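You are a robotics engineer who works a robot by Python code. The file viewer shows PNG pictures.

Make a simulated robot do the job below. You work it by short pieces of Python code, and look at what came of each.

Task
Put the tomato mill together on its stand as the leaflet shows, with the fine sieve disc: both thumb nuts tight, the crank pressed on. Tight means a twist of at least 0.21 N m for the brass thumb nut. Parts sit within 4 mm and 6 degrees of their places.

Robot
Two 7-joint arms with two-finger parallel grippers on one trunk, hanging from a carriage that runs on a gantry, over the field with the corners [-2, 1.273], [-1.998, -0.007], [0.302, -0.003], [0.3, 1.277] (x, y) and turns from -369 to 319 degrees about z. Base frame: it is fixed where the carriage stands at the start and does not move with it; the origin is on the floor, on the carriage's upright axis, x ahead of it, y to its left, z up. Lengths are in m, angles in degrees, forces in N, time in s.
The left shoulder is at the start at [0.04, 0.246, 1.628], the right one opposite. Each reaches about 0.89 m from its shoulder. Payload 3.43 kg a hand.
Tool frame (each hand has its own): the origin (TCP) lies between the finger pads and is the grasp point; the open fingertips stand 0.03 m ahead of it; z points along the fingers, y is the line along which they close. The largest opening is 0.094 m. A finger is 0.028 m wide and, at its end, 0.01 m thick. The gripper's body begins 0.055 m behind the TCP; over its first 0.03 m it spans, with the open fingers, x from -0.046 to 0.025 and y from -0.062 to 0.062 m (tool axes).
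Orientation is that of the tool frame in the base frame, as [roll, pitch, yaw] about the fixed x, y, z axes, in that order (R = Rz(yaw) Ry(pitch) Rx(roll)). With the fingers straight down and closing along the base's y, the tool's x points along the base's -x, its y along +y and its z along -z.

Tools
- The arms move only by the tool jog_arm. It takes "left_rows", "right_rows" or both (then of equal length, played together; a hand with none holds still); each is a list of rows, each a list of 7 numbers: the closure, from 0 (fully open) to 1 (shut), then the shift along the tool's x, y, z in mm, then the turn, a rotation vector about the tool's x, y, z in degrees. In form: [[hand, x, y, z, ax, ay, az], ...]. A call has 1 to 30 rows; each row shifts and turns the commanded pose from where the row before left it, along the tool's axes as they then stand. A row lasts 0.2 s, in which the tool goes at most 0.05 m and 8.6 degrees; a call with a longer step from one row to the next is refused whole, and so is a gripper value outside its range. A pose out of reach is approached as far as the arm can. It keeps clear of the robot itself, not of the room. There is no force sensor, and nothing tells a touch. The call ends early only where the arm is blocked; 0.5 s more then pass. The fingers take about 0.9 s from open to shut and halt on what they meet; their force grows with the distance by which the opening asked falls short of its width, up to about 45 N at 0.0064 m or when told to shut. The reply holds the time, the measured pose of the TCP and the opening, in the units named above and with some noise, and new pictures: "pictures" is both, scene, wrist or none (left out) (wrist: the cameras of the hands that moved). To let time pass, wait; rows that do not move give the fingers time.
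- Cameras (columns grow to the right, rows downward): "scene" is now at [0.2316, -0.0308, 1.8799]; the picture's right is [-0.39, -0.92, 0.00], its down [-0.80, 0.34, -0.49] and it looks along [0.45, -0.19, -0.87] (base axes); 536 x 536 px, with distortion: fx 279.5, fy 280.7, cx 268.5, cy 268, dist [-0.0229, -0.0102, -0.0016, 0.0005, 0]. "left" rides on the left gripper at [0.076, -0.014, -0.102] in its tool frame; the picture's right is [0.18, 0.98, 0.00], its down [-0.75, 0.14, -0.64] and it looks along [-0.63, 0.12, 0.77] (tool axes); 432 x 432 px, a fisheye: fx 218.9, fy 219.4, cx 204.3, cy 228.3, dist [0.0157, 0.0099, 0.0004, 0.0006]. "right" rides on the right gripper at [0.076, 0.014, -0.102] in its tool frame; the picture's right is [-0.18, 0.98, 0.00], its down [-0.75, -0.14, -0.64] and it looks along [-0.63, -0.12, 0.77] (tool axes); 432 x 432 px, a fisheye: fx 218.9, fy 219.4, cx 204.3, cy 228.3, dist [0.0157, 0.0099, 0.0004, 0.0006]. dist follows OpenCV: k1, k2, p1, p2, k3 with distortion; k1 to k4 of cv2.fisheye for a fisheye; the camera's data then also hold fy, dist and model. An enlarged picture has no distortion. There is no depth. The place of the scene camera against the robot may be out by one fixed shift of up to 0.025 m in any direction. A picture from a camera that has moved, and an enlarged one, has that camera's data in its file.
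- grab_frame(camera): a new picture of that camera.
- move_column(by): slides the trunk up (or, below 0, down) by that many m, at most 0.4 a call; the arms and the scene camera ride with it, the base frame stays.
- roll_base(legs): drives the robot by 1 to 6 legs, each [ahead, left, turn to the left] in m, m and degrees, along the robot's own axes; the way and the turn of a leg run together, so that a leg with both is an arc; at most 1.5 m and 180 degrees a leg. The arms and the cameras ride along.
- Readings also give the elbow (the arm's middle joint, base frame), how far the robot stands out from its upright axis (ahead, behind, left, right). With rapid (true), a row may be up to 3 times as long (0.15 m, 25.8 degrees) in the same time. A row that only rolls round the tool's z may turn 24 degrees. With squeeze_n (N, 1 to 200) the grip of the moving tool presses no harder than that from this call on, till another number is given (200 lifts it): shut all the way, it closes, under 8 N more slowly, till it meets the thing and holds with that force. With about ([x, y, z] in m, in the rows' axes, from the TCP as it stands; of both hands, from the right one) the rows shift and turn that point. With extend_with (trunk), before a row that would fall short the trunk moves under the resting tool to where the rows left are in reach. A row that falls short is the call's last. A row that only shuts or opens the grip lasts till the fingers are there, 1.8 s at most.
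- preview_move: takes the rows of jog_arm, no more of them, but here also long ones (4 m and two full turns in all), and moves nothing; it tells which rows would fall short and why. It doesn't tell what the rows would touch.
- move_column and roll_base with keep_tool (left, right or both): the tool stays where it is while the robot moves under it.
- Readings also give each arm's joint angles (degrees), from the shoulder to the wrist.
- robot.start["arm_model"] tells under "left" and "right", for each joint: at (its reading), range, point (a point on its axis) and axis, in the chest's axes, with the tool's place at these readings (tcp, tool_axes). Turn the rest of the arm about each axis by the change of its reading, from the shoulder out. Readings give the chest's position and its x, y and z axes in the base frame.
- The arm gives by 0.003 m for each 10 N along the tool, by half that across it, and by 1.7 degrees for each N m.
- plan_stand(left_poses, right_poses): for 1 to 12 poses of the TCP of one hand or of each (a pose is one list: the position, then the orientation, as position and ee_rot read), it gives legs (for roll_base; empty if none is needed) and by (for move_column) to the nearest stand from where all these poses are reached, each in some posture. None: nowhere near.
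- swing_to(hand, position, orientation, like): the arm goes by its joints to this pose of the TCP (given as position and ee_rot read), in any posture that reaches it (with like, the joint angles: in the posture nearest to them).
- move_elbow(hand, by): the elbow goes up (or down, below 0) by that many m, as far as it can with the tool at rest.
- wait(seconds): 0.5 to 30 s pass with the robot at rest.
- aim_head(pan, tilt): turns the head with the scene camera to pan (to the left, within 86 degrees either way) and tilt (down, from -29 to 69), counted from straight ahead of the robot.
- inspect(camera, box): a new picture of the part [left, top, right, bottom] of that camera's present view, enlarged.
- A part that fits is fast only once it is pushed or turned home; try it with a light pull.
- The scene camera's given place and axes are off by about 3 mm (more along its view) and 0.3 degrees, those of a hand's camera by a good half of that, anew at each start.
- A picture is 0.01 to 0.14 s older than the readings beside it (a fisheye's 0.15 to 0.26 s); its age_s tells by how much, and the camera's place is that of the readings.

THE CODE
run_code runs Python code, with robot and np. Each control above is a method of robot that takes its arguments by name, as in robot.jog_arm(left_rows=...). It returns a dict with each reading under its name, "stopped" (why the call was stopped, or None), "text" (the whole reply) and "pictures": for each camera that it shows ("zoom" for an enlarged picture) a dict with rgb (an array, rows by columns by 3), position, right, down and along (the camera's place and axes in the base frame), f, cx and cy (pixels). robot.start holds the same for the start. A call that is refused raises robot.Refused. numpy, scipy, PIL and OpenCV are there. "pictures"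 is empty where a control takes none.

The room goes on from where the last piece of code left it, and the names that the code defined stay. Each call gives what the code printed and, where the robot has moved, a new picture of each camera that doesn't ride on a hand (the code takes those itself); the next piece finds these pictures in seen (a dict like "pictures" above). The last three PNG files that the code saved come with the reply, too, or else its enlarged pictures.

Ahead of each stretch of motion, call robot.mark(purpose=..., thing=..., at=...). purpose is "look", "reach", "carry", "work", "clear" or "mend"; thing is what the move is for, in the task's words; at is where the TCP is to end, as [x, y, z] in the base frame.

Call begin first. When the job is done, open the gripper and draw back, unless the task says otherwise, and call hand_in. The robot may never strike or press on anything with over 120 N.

Request:
begin()

```text
The code runs in /workdir/runs/start0.
t: 0.0
left_position: [0.5691, 0.0593, 1.2028]
left_ee_rot: [-180.0, -0.1, -180.0]
left_opening: 0.094
left_joint angles: [29.6, -9.4, -19.3, 70.3, 8.5, -101.3, 13.1]
left_elbow: [0.2288, 0.1788, 1.3534]
right_position: [0.5553, -0.3199, 1.1761]
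right_ee_rot: [-180.0, 0.0, -180.0]
right_opening: 0.0941
right_joint angles: [22.8, 2.8, 8.6, 78.0, -3.8, -101.0, -5.2]
right_elbow: [0.1975, -0.2692, 1.3299]
trunk travel left (down, up): [-0.781, 0.0]
robot x, y, heading: [0.001, -0.0006, -0.3]
stands out: [0.615, 0.094, 0.312, 0.381]
chest position: [0.0007, -0.0006, 1.6282]
chest axes: [[1.0, 0.0, 0.0], [0.0, 1.0, 0.0], [0.0, 0.0, 1.0]]
head pan, tilt: [-23.3, 60.8]
at 0 s; pictures: scene
```

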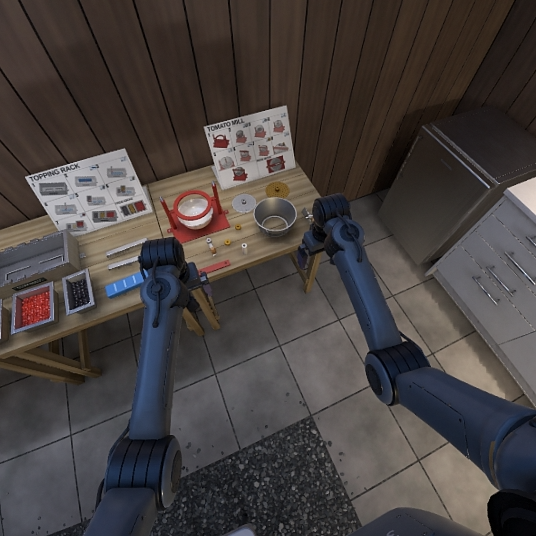

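```python
print(robot.start.keys())
print(robot.start['arm_model'])
from PIL import Image
import cv2
def save(p,name,scale=1):
    im=Image.fromarray(p['rgb'])
    if scale!=1: im=im.resize((int(im.width*scale),int(im.height*scale)),Image.LANCZOS)
    im.save(name)
r=robot.inspect(camera='scene',box=[200,100,300,200]); z1=r['pictures']['zoom']; print({k:v for k,v in z1.items() if k!='rgb'}, z1['rgb'].shape)
save(z1,'a.png')
r=robot.inspect(camera='scene',box=[155,165,325,300]); z2=r['pictures']['zoom'];save(z2,'b.png')
print(r['text'])
```

```text
dict_keys(['stopped', 'text', 't', 'left_position', 'left_ee_rot', 'left_opening', 'left_joint angles', 'left_elbow', 'right_position', 'right_ee_rot', 'right_opening', 'right_joint angles', 'right_elbow', 'trunk travel left (down, up)', 'robot x, y, heading', 'stands out', 'chest position', 'chest axes', 'head pan, tilt', 'pictures', 'arm_model'])
{'left': {'at': [29.62, -9.43, -19.3, 70.31, 8.45, -101.34, 13.06], 'range': [[-66.0, 170.0], [-23.0, 147.0], [-147.0, 147.0], [2.0, 144.0], [-84.0, 84.0], [-115.0, 115.0], [-172.0, 172.0]], 'point': [[0.04, 0.1732, 0.0], [0.04, 0.2462, 0.0], [0.0896, 0.2295, -0.0871], [0.23, 0.1805, -0.2745], [0.494, 0.0765, -0.25], [0.5686, 0.0592, -0.2347], [0.5687, 0.0592, -0.2897]], 'axis': [[0.0, -1.0, 0.0], [0.8693, 0.0, 0.4942], [-0.4876, 0.1639, 0.8576], [-0.3638, -0.931, -0.0289], [-0.1917, 0.0444, 0.9805], [-0.2259, -0.9742, 0.0], [0.0, 0.0, 1.0]], 'slides': [False, False, False, False, False, False, False], 'tcp': [0.5687, 0.0592, -0.4247], 'tool_axes': [[-1.0, -0.0001, 0.0], [-0.0001, 1.0, 0.0], [0.0, 0.0, -1.0]]}, 'right': {'at': [22.8, 2.83, 8.58, 77.99, -3.83, -100.96, -5.25], 'range': [[-66.0, 170.0], [-23.0, 147.0], [-147.0, 147.0], [2.0, 144.0], [-84.0, 84.0], [-115.0, 115.0], [-172.0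, 172.0]], 'point': [[0.04, -0.1732, 0.0], [0.04, -0.2462, 0.0], [0.0793, -0.2512, -0.0936], [0.1996, -0.2675, -0.2997], [0.4798, -0.3123, -0.2767], [0.5563, -0.3193, -0.2618], [0.5563, -0.3193, -0.3168]], 'axis': [[0.0, -1.0, 0.0], [-0.9218, 0.0, -0.3876], [0.3871, -0.0493, -0.9207], [-0.1565, -0.9876, -0.0129], [0.1896, -0.0172, -0.9817], [-0.0914, -0.9958, -0.0002], [0.0003, 0.0002, -1.0]], 'slides': [False, False, False, False, False, False, False], 'tcp': [0.5563, -0.3192, -0.4518], 'tool_axes': [[-1.0, -0.0001, -0.0003], [-0.0001, 1.0, 0.0002], [0.0003, 0.0002, -1.0]]}}
{'position': array([ 0.2316, -0.0308,  1.8799]), 'right': array([-0.3948, -0.9188,  0.    ]), 'down': array([-0.8017,  0.3445, -0.4884]), 'along': array([ 0.4487, -0.1928, -0.8726]), 'f': 1482.9, 'cx': 367.5, 'cy': 895.3, 'age_s': 0.108} (536, 536, 3)
3.13 times; it has an f, cx and cy of its own
at 0 s; pictures: a.png, b.png
```

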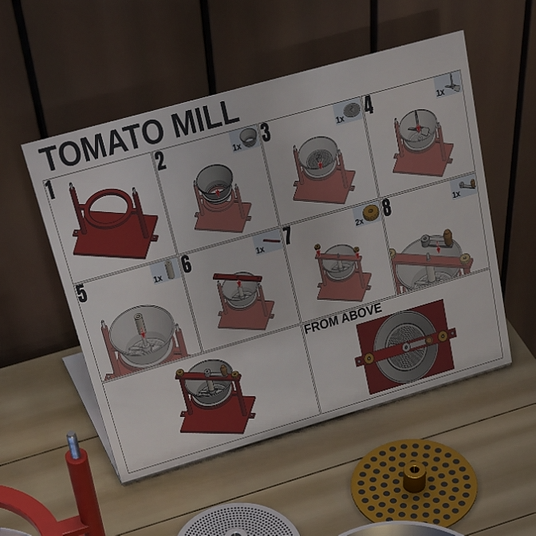

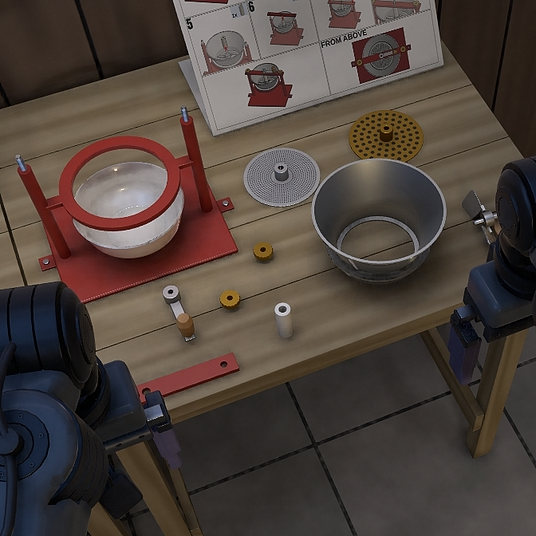

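```python
def zoom(cam,box):
    r=robot.inspect(camera=cam,box=box); return r['pictures']['zoom']
za=zoom('scene',[205,115,255,165]);save(za,'a.png',1.8)
zb=zoom('scene',[245,105,295,155]);save(zb,'b.png',1.8)
zc=zoom('scene',[212,140,262,190]);save(zc,'c.png',1.8)
```

```text
at 0 s; pictures: a.png, b.png, c.png
```

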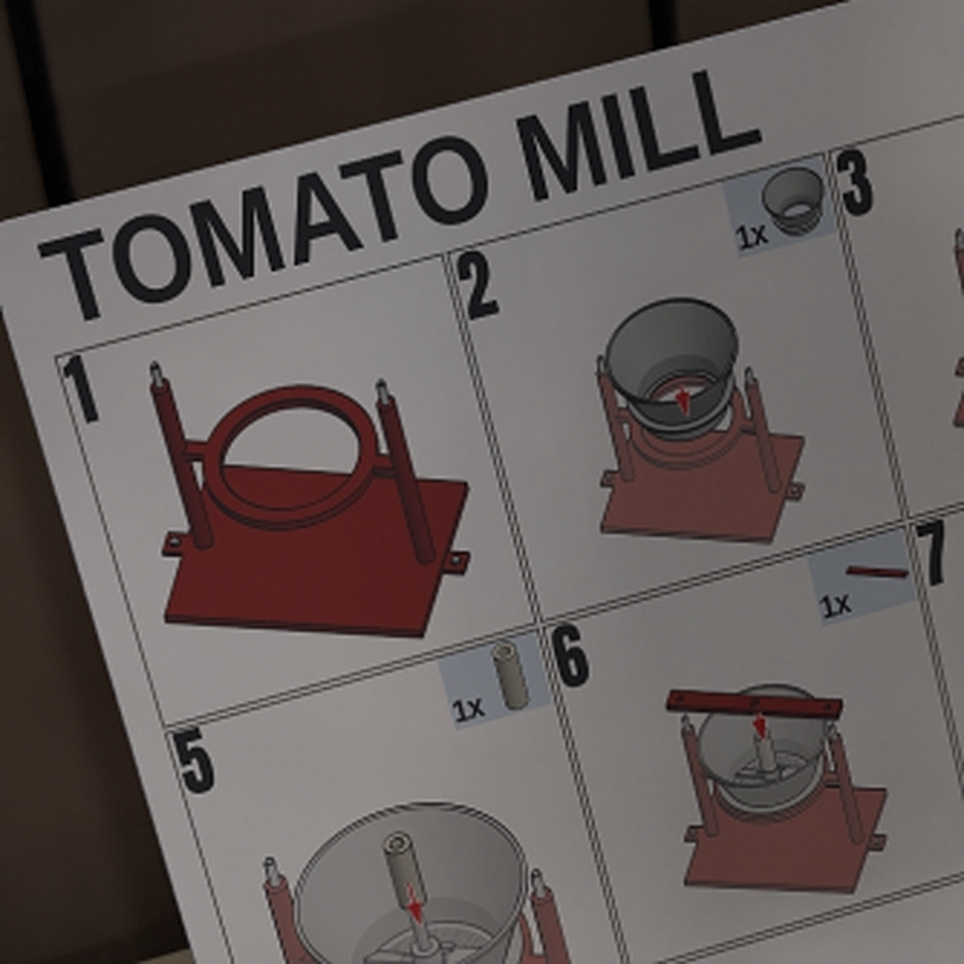

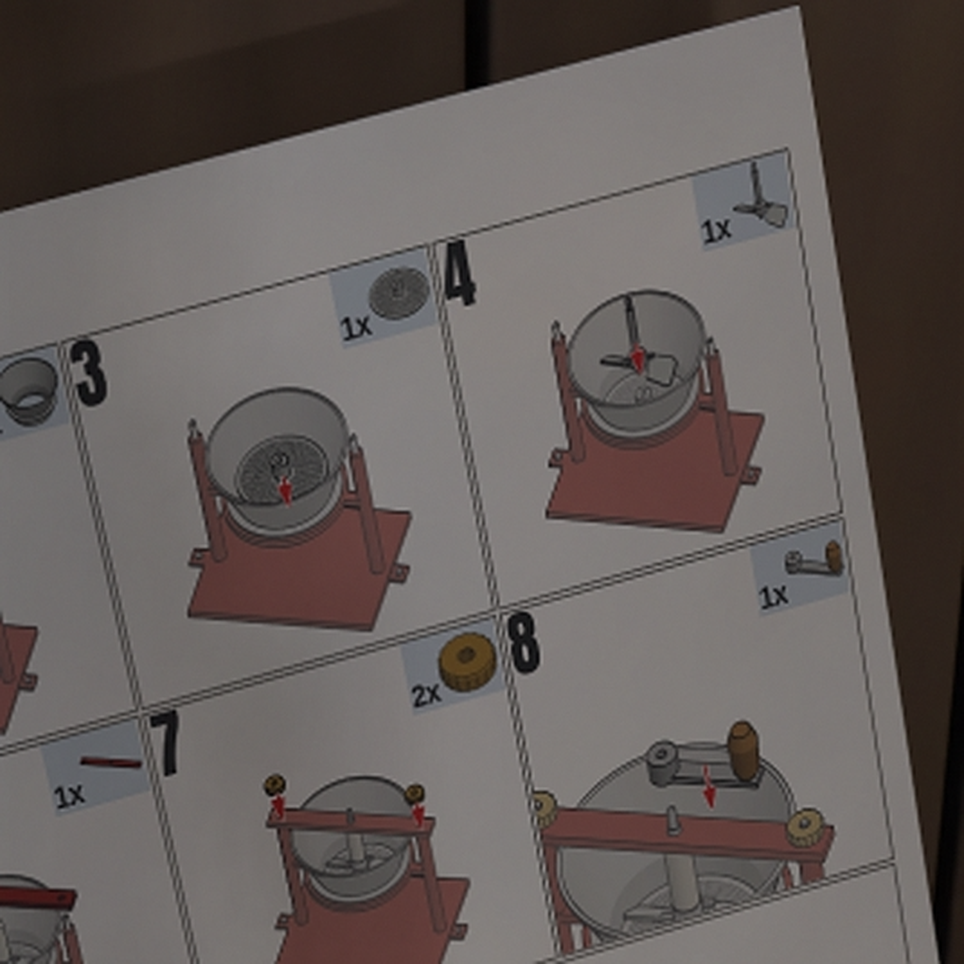

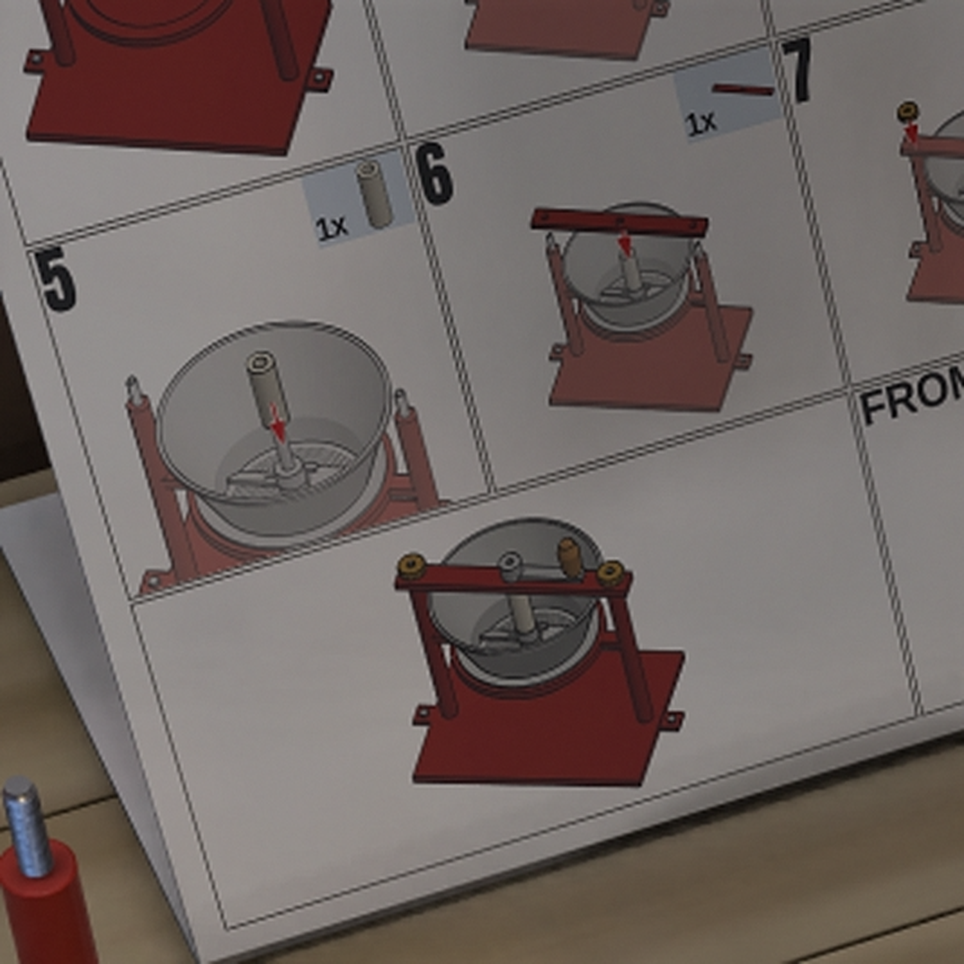

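```python
za=zoom('scene',[248,130,298,180]);save(za,'a.png',1.8)
zb=zoom('scene',[160,180,230,250]);save(zb,'b.png',1.8)
zc=zoom('scene',[250,180,320,250]);save(zc,'c.png',1.8)
```

```text
at 0 s; pictures: a.png, b.png, c.png
```

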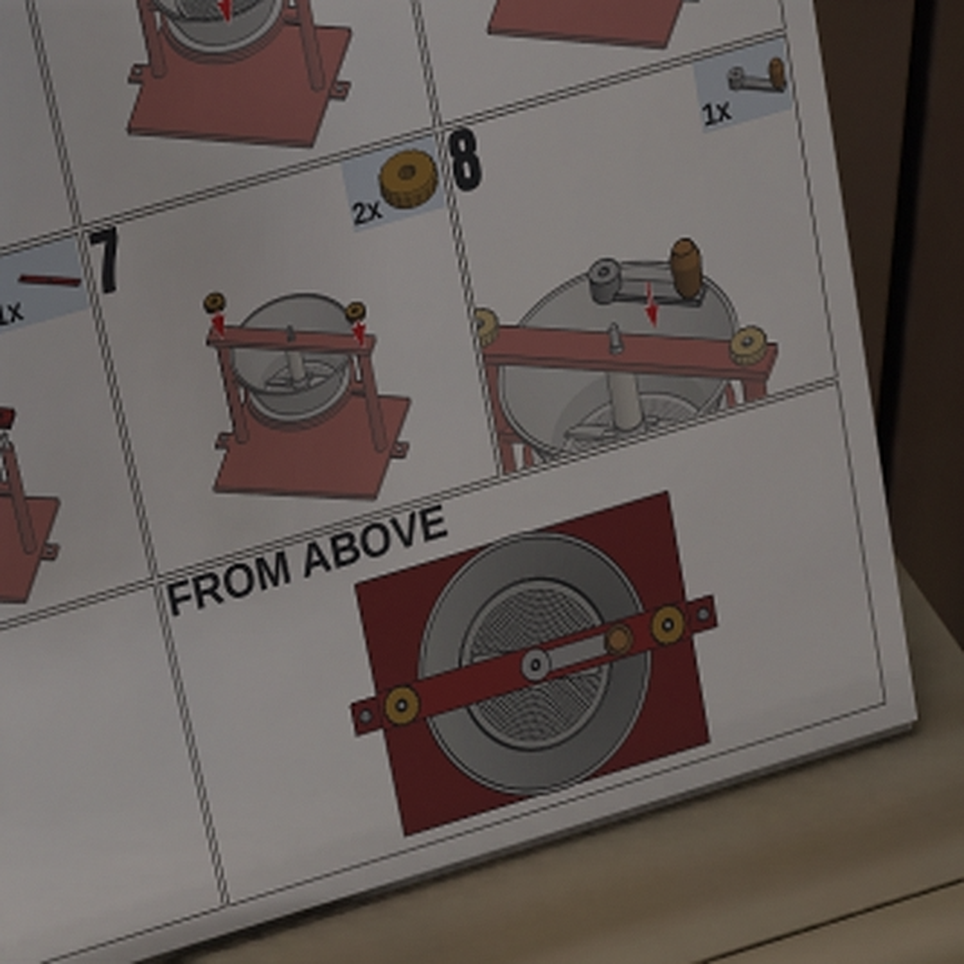

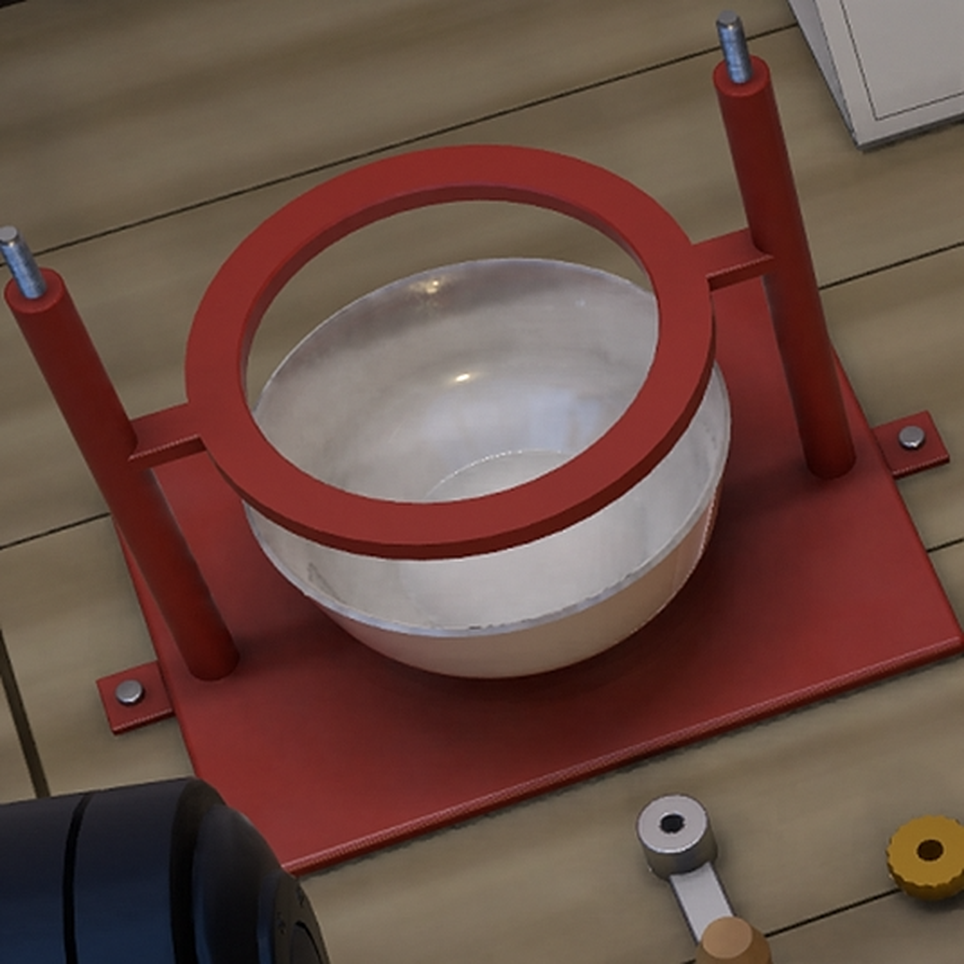

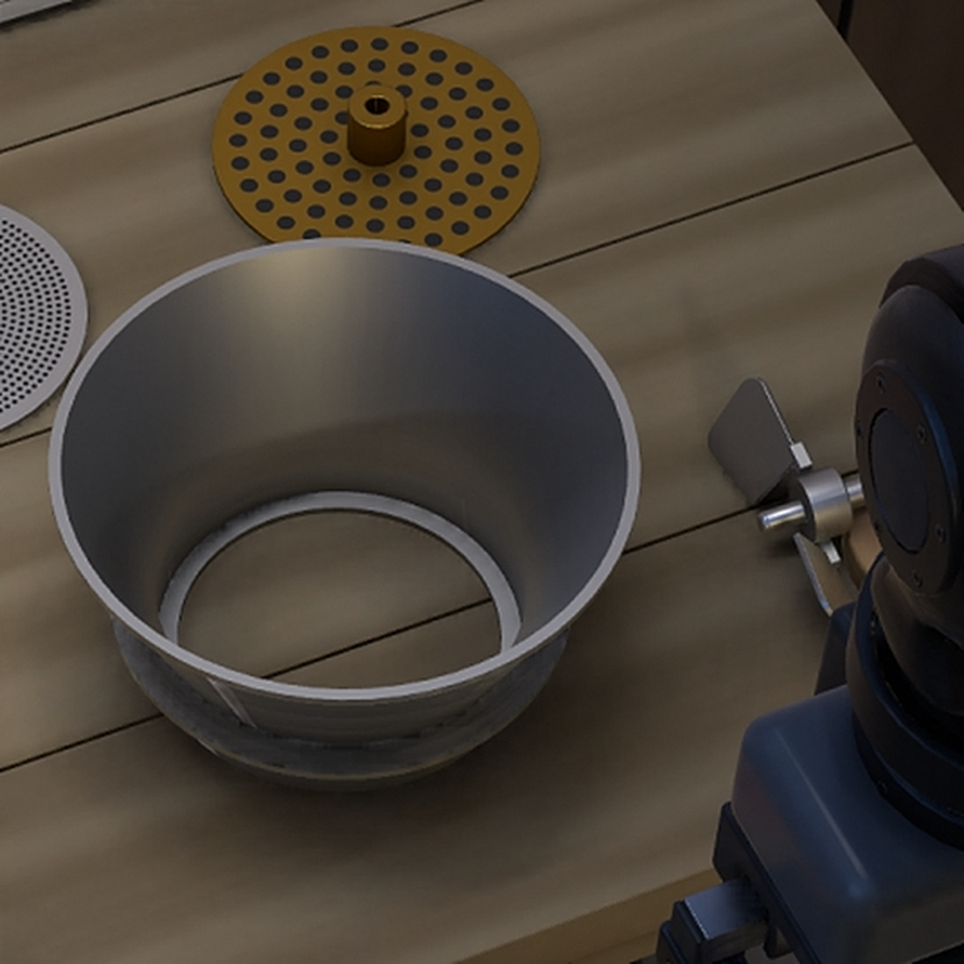

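```python
def grab(cam):
    r=robot.grab_frame(camera=cam); return r['pictures'][cam]
L0=grab('left');R0=grab('right');S0=grab('scene')
for p in (L0,R0,S0): print({k:v for k,v in p.items() if k!='rgb'})
save(L0,'a.png',2.2);save(R0,'b.png',2.2)
zc=zoom('scene',[195,215,265,285]);save(zc,'c.png',1.8)
```

```text
{'position': array([0.4926, 0.0442, 1.3045]), 'right': array([-0.1846,  0.9828,  0.0015]), 'down': array([0.7529, 0.1404, 0.6431]), 'along': array([ 0.6318,  0.1199, -0.7658]), 'f': 218.9, 'cx': 204.3, 'cy': 228.3, 'fy': 219.4, 'dist': array([0.0157, 0.0099, 0.0004, 0.0006]), 'model': 'fisheye', 'age_s': 0.207}
{'position': array([ 0.4799, -0.3045,  1.2785]), 'right': array([ 1.827e-01,  9.831e-01, -2.000e-04]), 'down': array([ 0.7539, -0.14  ,  0.6418]), 'along': array([ 0.6309, -0.1174, -0.7669]), 'f': 218.9, 'cx': 204.3, 'cy': 228.3, 'fy': 219.4, 'dist': array([0.0157, 0.0099, 0.0004, 0.0006]), 'model': 'fisheye', 'age_s': 0.235}
{'position': array([ 0.2316, -0.0308,  1.8799]), 'right': array([-0.3948, -0.9188,  0.    ]), 'down': array([-0.8017,  0.3445, -0.4884]), 'along': array([ 0.4487, -0.1928, -0.8726]), 'f': 279.5, 'cx': 268.5, 'cy': 268.0, 'fy': 280.7, 'dist': array([-0.0229, -0.0102, -0.0016,  0.0005,  0.    ]), 'model': 'radial', 'age_s': 0.108}
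at 0 s; pictures: a.png, b.png, c.png
```

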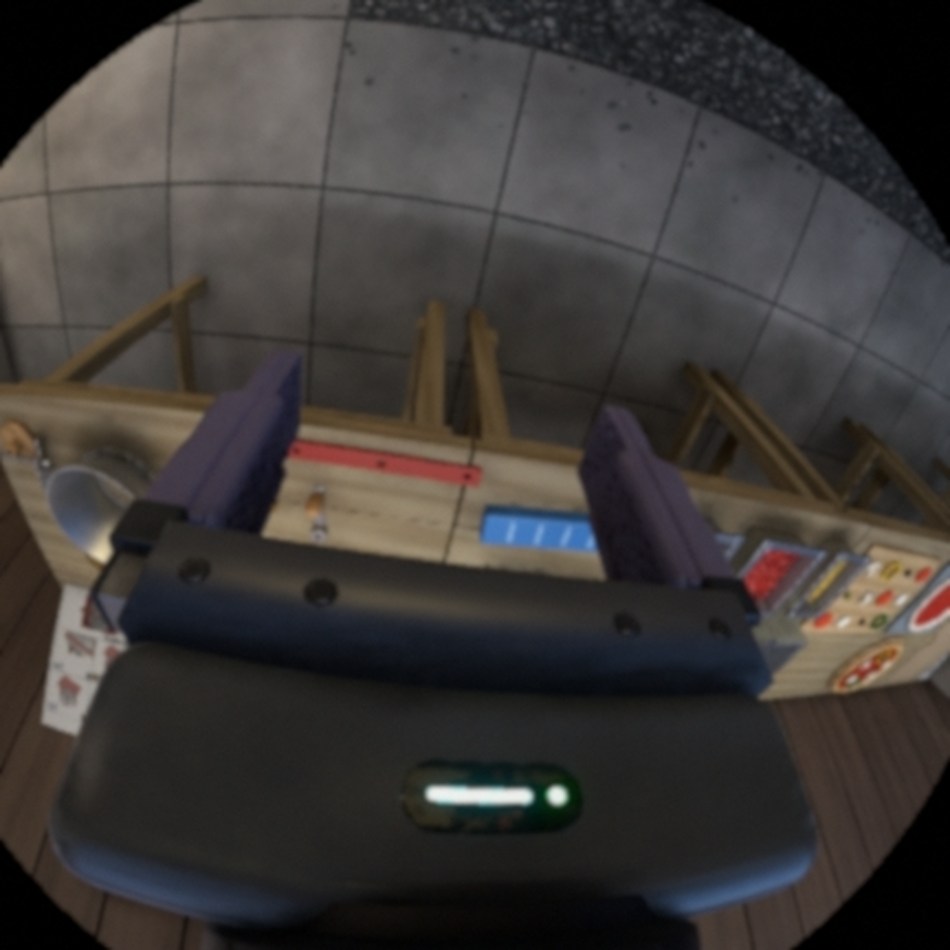

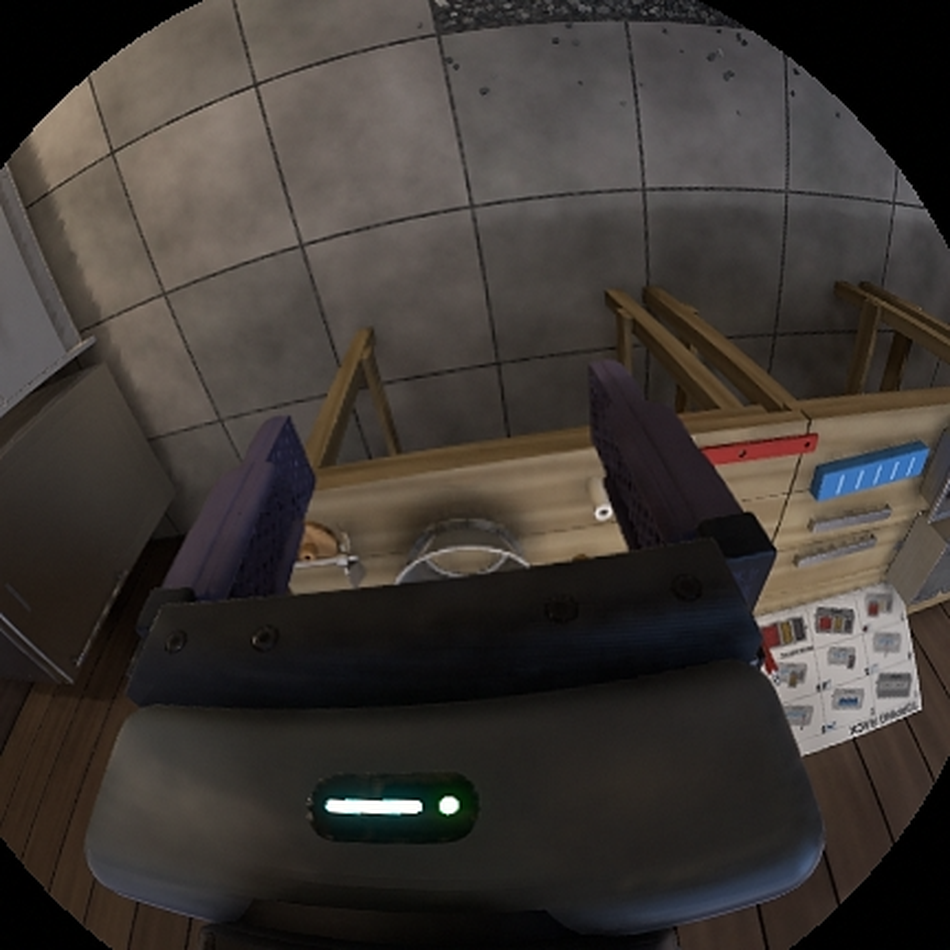

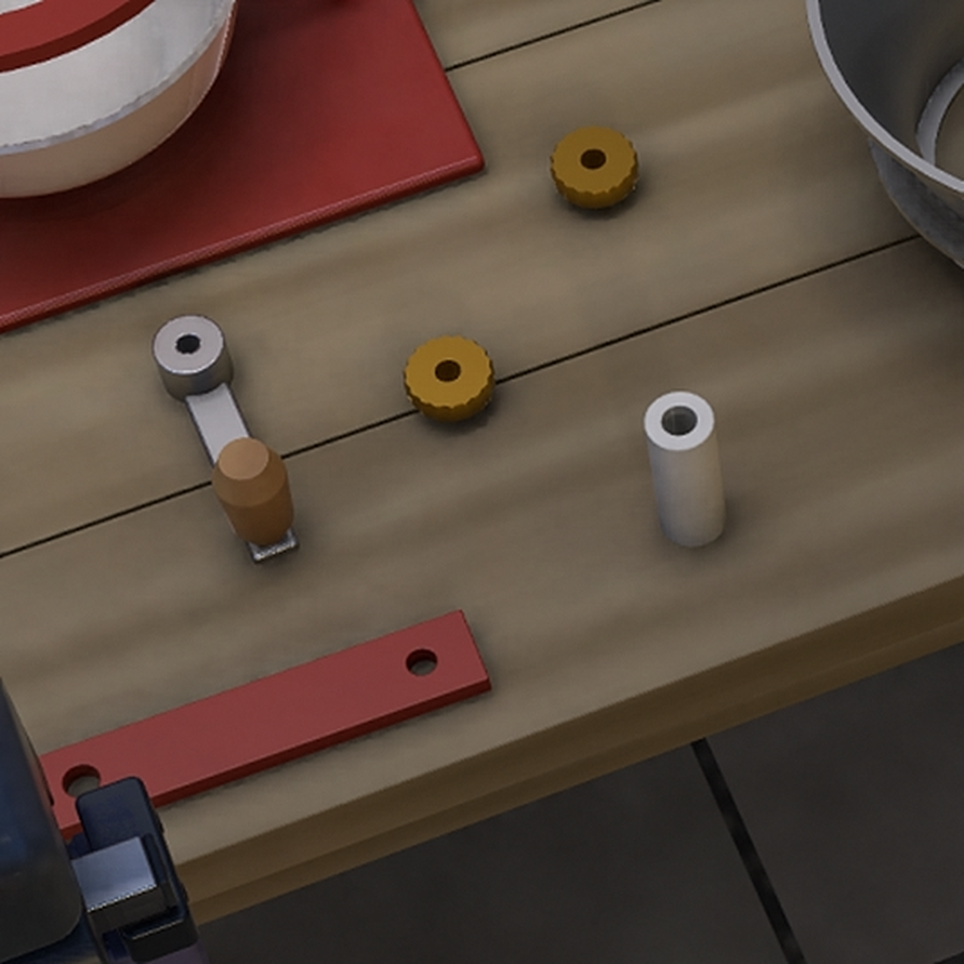

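```python
za=zoom('right',[115,215,195,295]);save(za,'a.png',2)
zb=zoom('left',[0,170,70,240]);save(zb,'b.png',2)
zc=zoom('scene',[290,195,335,240]);save(zc,'c.png',1.8)
for p in (za,zb,zc): print({k:v for k,v in p.items() if k!='rgb'},p['rgb'].shape)
```

```text
{'position': array([ 0.4799, -0.3045,  1.2785]), 'right': array([ 1.827e-01,  9.831e-01, -2.000e-04]), 'down': array([ 0.7539, -0.14  ,  0.6418]), 'along': array([ 0.6309, -0.1174, -0.7669]), 'f': 1074.4, 'cx': 477.5, 'cy': 72.1, 'age_s': 0.235} (432, 432, 3)
{'position': array([0.4926, 0.0442, 1.3045]), 'right': array([-0.1846,  0.9828,  0.0015]), 'down': array([0.7529, 0.1404, 0.6431]), 'along': array([ 0.6318,  0.1199, -0.7658]), 'f': 671.5, 'cx': 900.6, 'cy': 319.1, 'age_s': 0.207} (432, 432, 3)
{'position': array([ 0.2316, -0.0308,  1.8799]), 'right': array([-0.3948, -0.9188,  0.    ]), 'down': array([-0.8017,  0.3445, -0.4884]), 'along': array([ 0.4487, -0.1928, -0.8726]), 'f': 3314.8, 'cx': -254.6, 'cy': 864.8, 'age_s': 0.108} (536, 536, 3)
at 0 s; pictures: a.png, b.png, c.png
```

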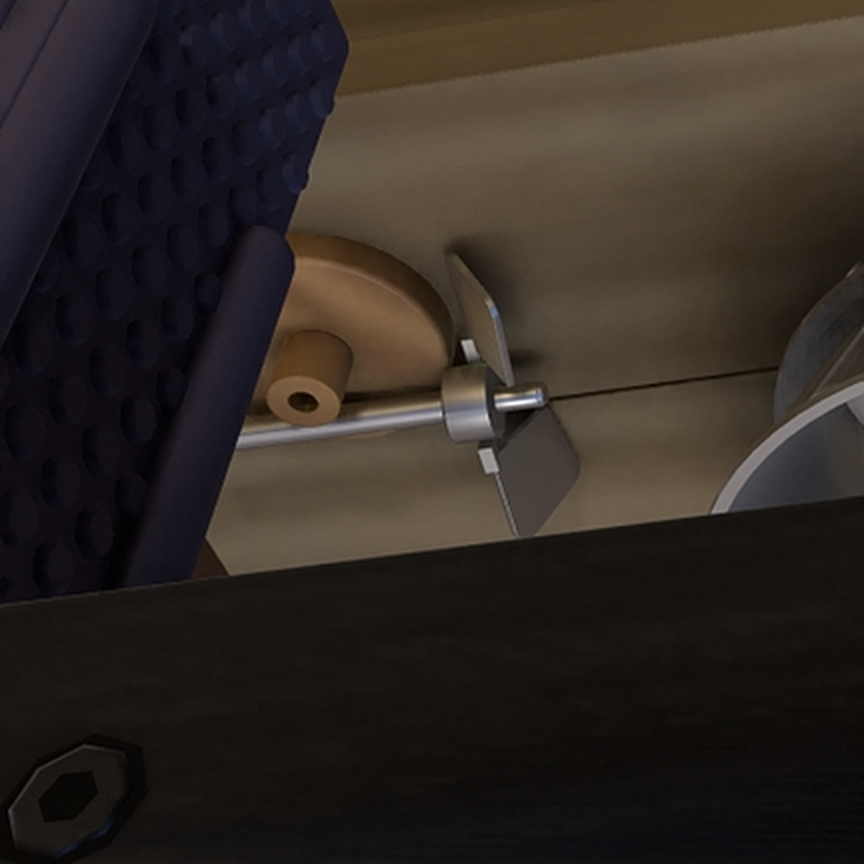

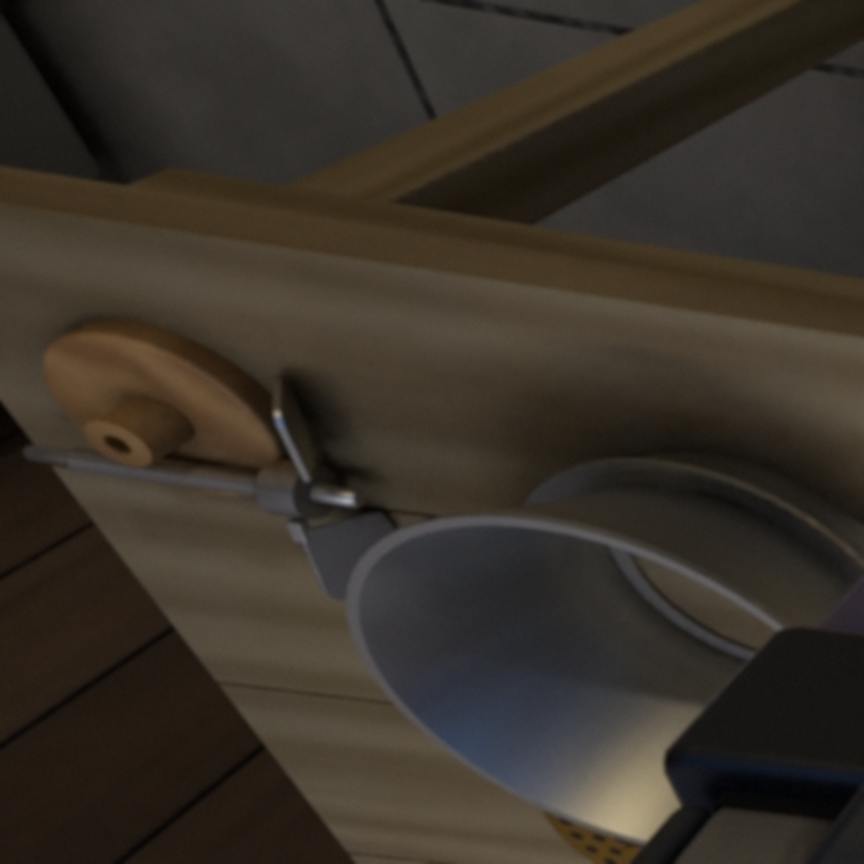

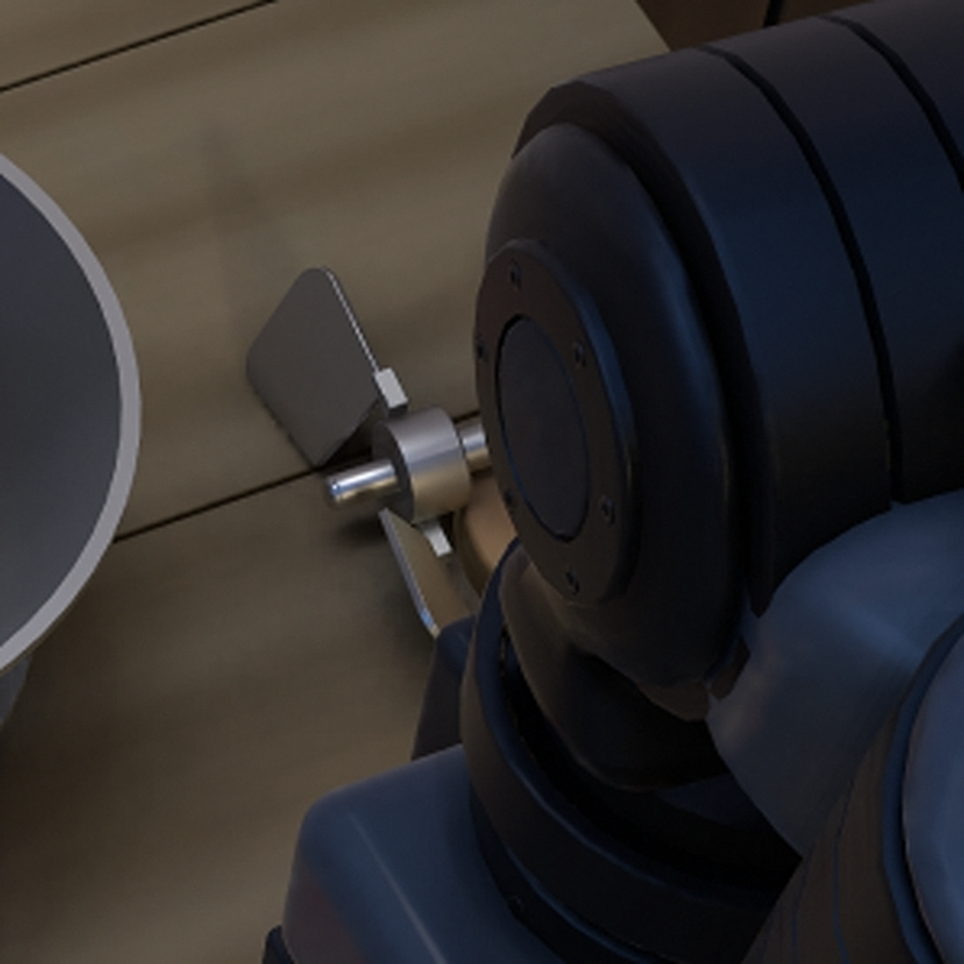

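```python
from scipy.spatial.transform import Rotation as Rot
from scipy.optimize import least_squares
np.set_printoptions(precision=4,suppress=True,linewidth=150)
SHIFT=np.zeros(3)
def campos(p): 
    return np.array(p['position'])+(SHIFT if p.get('cam')=='scene' else 0)
def zoom(cam,box):
    r=robot.inspect(camera=cam,box=[int(b) for b in box]); p=r['pictures']['zoom']; p['cam']=cam; return p
def grab(cam):
    r=robot.grab_frame(camera=cam); p=r['pictures'][cam]; p['cam']=cam; return p
def ray(p,u,v,s=1):
    u=(u+.5)/s-.5; v=(v+.5)/s-.5
    fx=p['f'];fy=p.get('fy',fx)
    if 'model' in p:
        K=np.array([[fx,0,p['cx']],[0,fy,p['cy']],[0,0,1]])
        pt=np.array([[[u,v]]],float)
        if p['model']=='fisheye': x,y=cv2.fisheye.undistortPoints(pt,K,np.array(p['dist'],float))[0,0]
        else: x,y=cv2.undistortPoints(pt,K,np.array(p['dist'],float))[0,0]
    else: x=(u-p['cx'])/fx;y=(v-p['cy'])/fy
    d=x*np.array(p['right'])+y*np.array(p['down'])+np.array(p['along'])
    return campos(p),d/np.linalg.norm(d)
def proj(p,X,s=1):
    X=np.atleast_2d(X)-campos(p)
    c=np.stack([X@p['right'],X@p['down'],X@p['along']],1)
    fx=p['f'];fy=p.get('fy',fx)
    if 'model' in p:
        K=np.array([[fx,0,p['cx']],[0,fy,p['cy']],[0,0,1]])
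        if p['model']=='fisheye': uv=cv2.fisheye.projectPoints(c[None],np.zeros(3),np.zeros(3),K,np.array(p['dist'],float))[0][0]
        else: uv=cv2.projectPoints(c,np.zeros(3),np.zeros(3),K,np.array(p['dist'],float))[0][:,0]
    else: uv=np.stack([c[:,0]/c[:,2]*fx+p['cx'],c[:,1]/c[:,2]*fy+p['cy']],1)
    return (uv+.5)*s-.5
def tri(*rays):
    A=np.zeros((3,3));b=np.zeros(3)
    for o,d in rays:
        M=np.eye(3)-np.outer(d,d);A+=M;b+=M@o
    X=np.linalg.solve(A,b)
    return X,[round(float(np.linalg.norm(np.cross(X-o,d))),4) for o,d in rays]
def onz(r,z):
    o,d=r;return o+d*(z-o[2])/d[2]
za['cam']='right';zb['cam']='left';zc['cam']='scene'
print(tri(ray(za,547,394,2),ray(zb,357,499,2)))
print(tri(ray(za,547,394,2),ray(zb,357,499,2),ray(zc,332,488,1.8)))
print(tri(ray(za,303,401,2),ray(zb,117,443,2)))
rotR,rotL,rotS=za,zb,zc
za=zoom('right',[300,175,390,235]);save(za,'a.png',2)
zb=zoom('left',[125,180,235,260]);save(zb,'b.png',2)
```

```text
(array([ 0.9395, -0.5204,  0.8109]), [0.0015, 0.0015])
(array([ 0.9641, -0.5403,  0.7939]), [0.0105, 0.009, 0.0139])
(array([ 0.9135, -0.587 ,  0.8261]), [0.0018, 0.0018])
at 0 s; pictures: a.png, b.png
```

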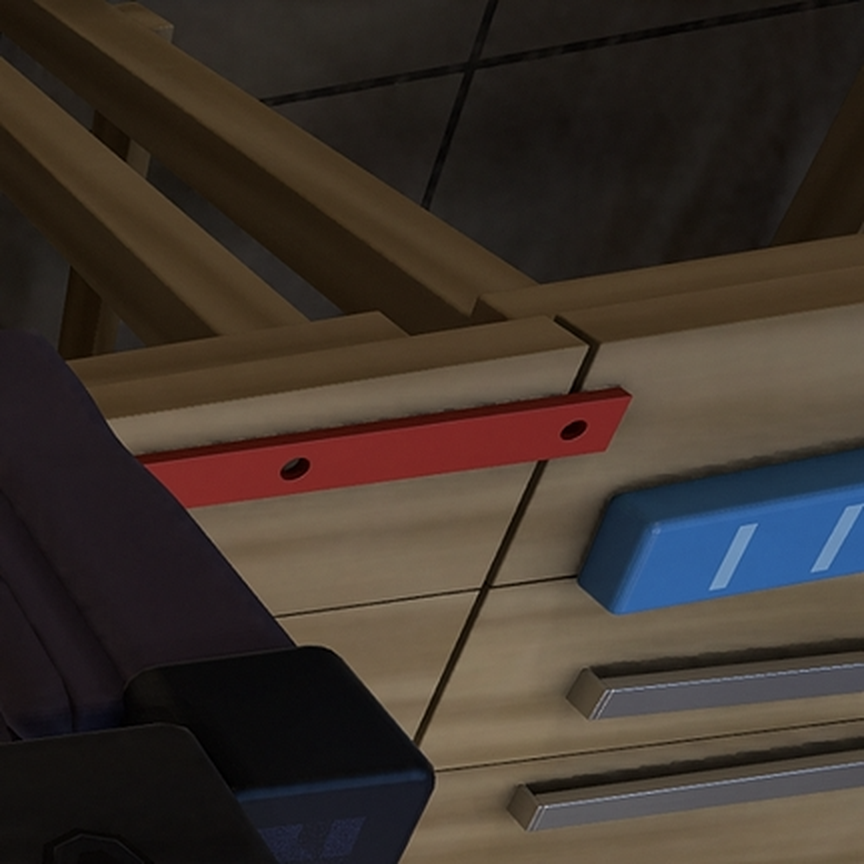

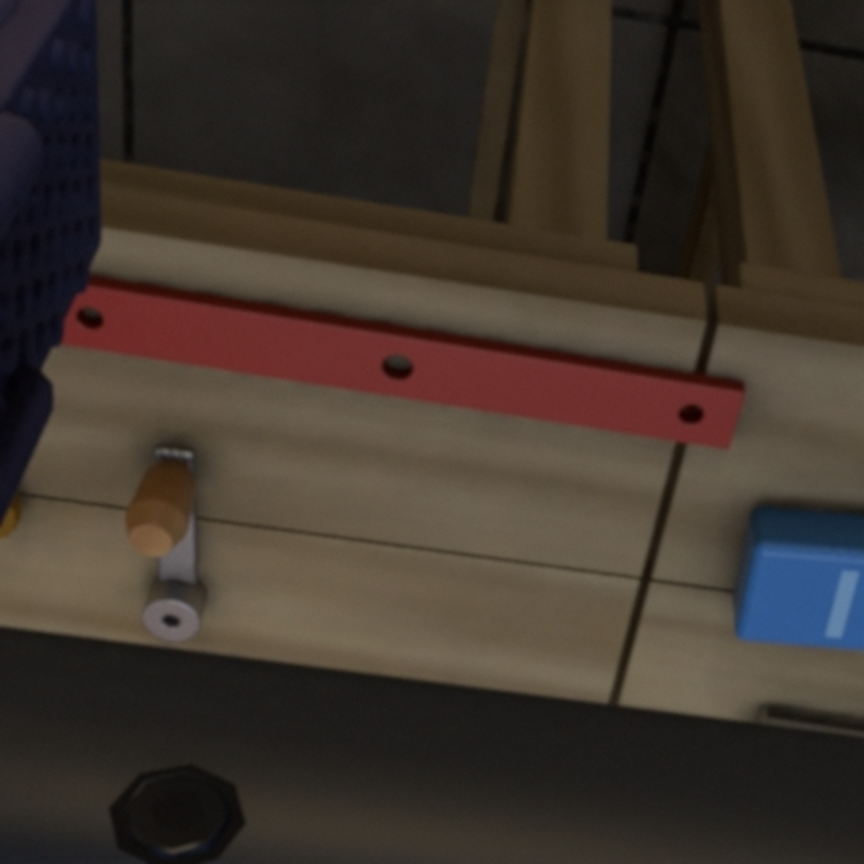

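```python
barR,barL=za,zb
mid=tri(ray(za,295,468,2),ray(zb,398,366,2));lef=tri(ray(za,573,430,2),ray(zb,691,413,2));cor=tri(ray(za,588,346,2),ray(zb,706,318,2));x=tri(ray(za,484,587,2),ray(zb,646,579,2))
print(mid,lef,cor,x)
za=zoom('right',[250,205,300,255]);save(za,'a.png',2)
zs=zoom('scene',[195,215,265,285]);
zb=zoom('scene',[95,225,165,300]);save(zb,'b.png',1.8)
zc=zoom('right',[350,190,432,272]);save(zc,'c.png',2)
```

```text
(array([0.8611, 0.0256, 0.8001]), [0.0005, 0.0005]) (array([0.8629, 0.1388, 0.7994]), [0.0004, 0.0004]) (array([0.8255, 0.1366, 0.7908]), [0.0012, 0.0012]) (array([0.9597, 0.1402, 0.7897]), [0.0002, 0.0002])
at 0 s; pictures: a.png, b.png, c.png
```

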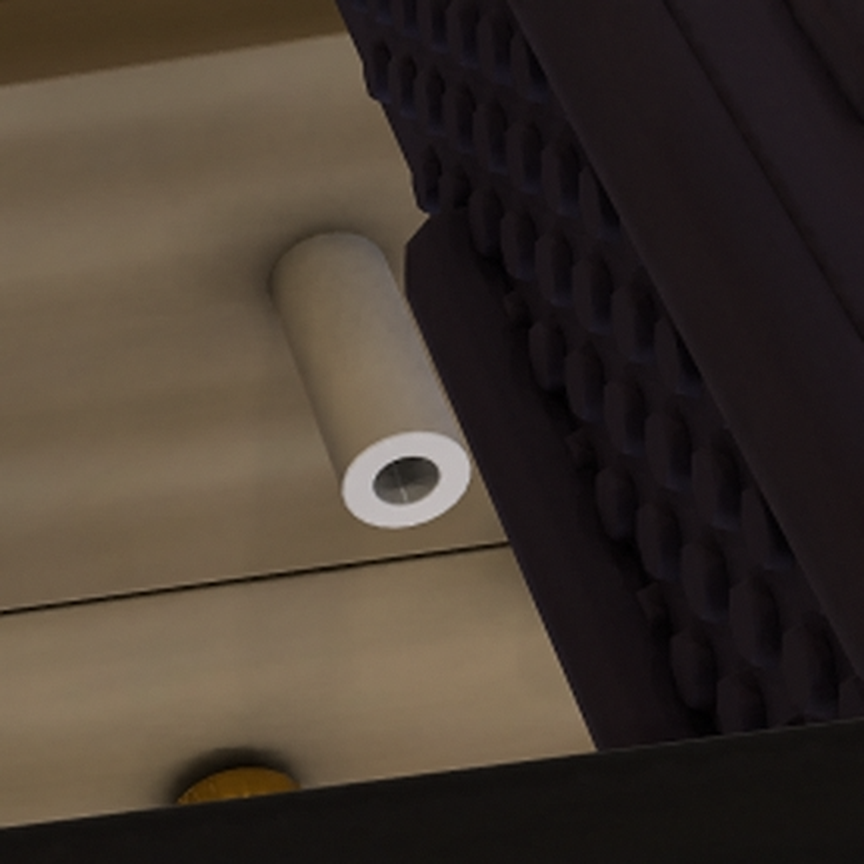

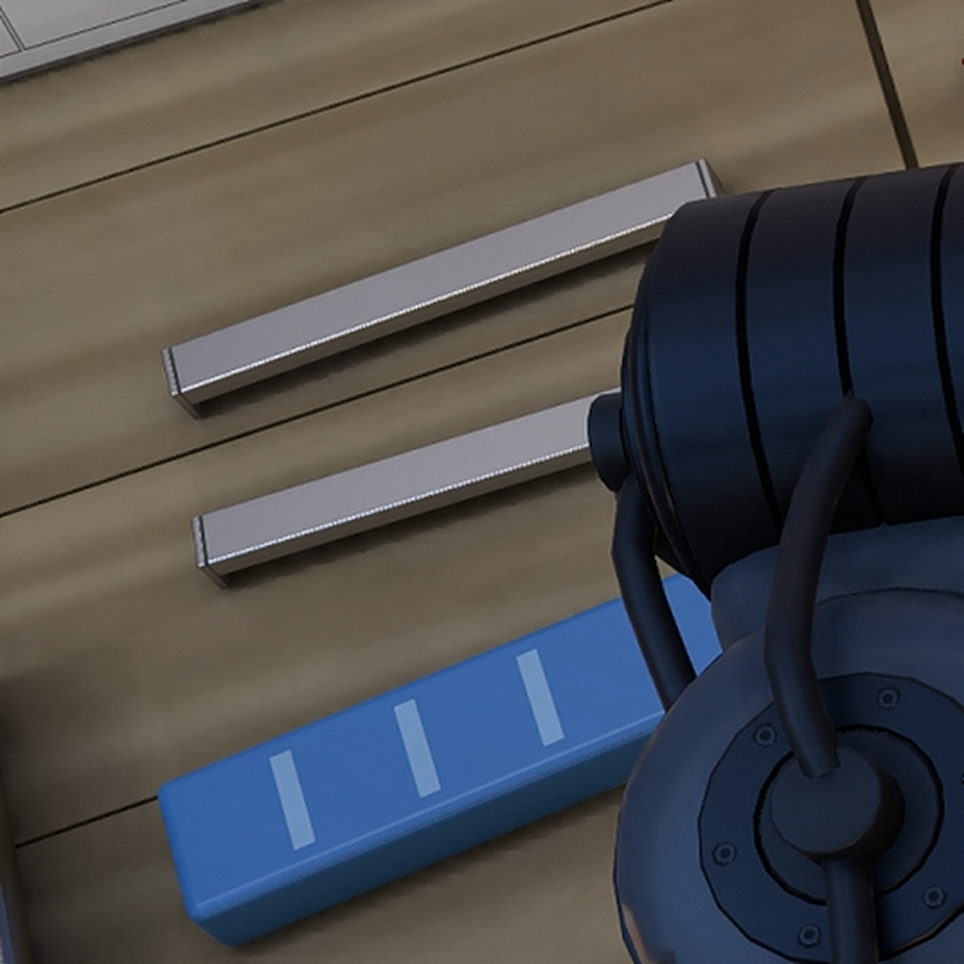

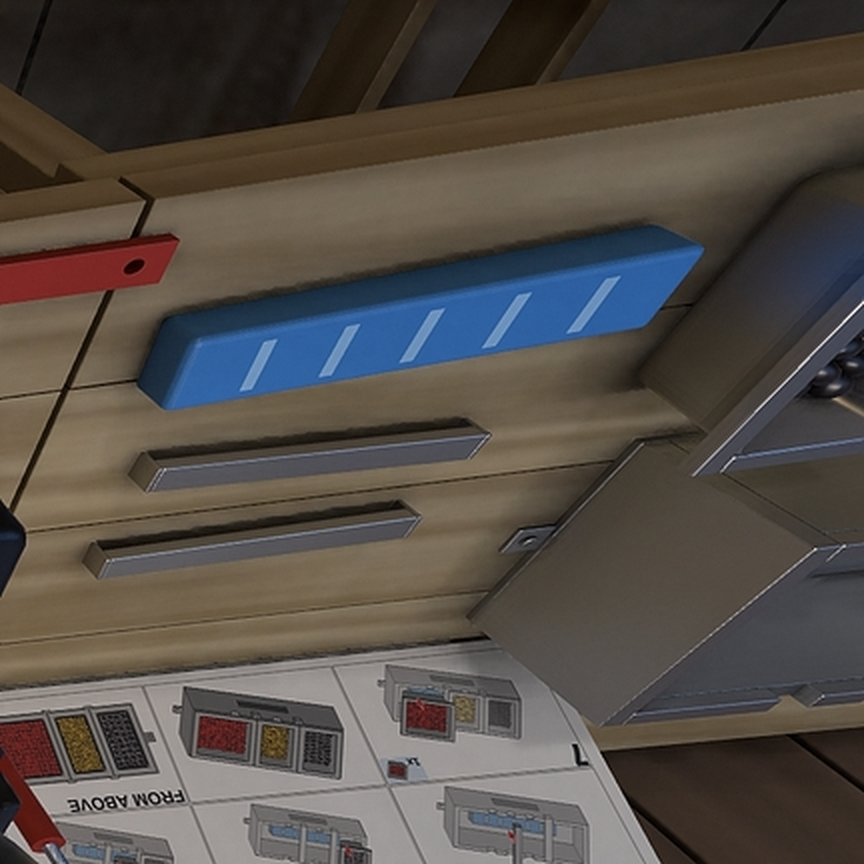

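```python
obs=[ # lists of (pic,u,v,s)
 [(barR,295,468,2),(barL,398,366,2),(zs,82,780,1.8)],
 [(barL,90,318,2),(zs,421,662,1.8)],
 [(barL,171,620,2),(zs,188,344,1.8)],
 [(barL,151,540,2),(zs,243,459,1.8)],
 [(rotR,547,394,2),(rotL,357,499,2),(rotS,332,488,1.8)],
 [(za,406,480,2),(zs,679,420,1.8)],
 [(zc,580,331,2),(zb,281,754,1.8)],
 [(zc,608,277,2),(zb,304,846,1.8)],
 [(zc,412,361,2),(zb,526,653,1.8)],
]
def res(x):
    global SHIFT
    SHIFT=x
    out=[]
    for o in obs:
        rs=[ray(*q) for q in o];X,_=tri(*rs)
        for oo,d in rs: out+=list(np.cross(X-oo,d))
    return np.array(out+list(x*0.05))
s=least_squares(res,np.zeros(3));SHIFT=s.x;print(SHIFT)
for o in obs: print(tri(*[ray(*q) for q in o]))
zst=zoom('scene',[160,180,230,250]); zh=zoom('scene',[250,180,320,250])
print('stand bolts',onz(ray(zst,129,691,1.8),0.80),onz(ray(zst,911,436,1.8),0.80))
print('post base',onz(ray(zst,212,660,1.8),0.798),onz(ray(zst,831,458,1.8),0.798))
print('nuts',onz(ray(zs,593,159,1.8),0.803),onz(ray(zs,448,371,1.8),0.803))
```

```text
[-0.0163  0.0144 -0.016 ]
(array([0.8609, 0.0254, 0.8004]), [0.0005, 0.0006, 0.0002])
(array([ 0.8578, -0.0869,  0.8031]), [0.0002, 0.0002])
(array([ 0.9995, -0.0549,  0.8116]), [0.0, 0.0])
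(array([ 0.928 , -0.0567,  0.841 ]), [0.0001, 0.0001])
(array([ 0.9399, -0.5208,  0.8105]), [0.0014, 0.0015, 0.0003])
(array([ 0.881 , -0.1878,  0.852 ]), [0.0008, 0.0008])
(array([0.9344, 0.3745, 0.8238]), [0.0003, 0.0003])
(array([0.9026, 0.3748, 0.8174]), [0.0, 0.0])
(array([0.9406, 0.2951, 0.8237]), [0.0002, 0.0002])
stand bolts [1.1356 0.1006 0.8   ] [ 1.1369 -0.1848  0.8   ]
post base [1.1392 0.0712 0.798 ] [ 1.1403 -0.1554  0.798 ]
nuts [ 1.0252 -0.2068  0.803 ] [ 0.9611 -0.1317  0.803 ]
at 0 s; pictures: 023_zoom.png, 024_zoom.png
```

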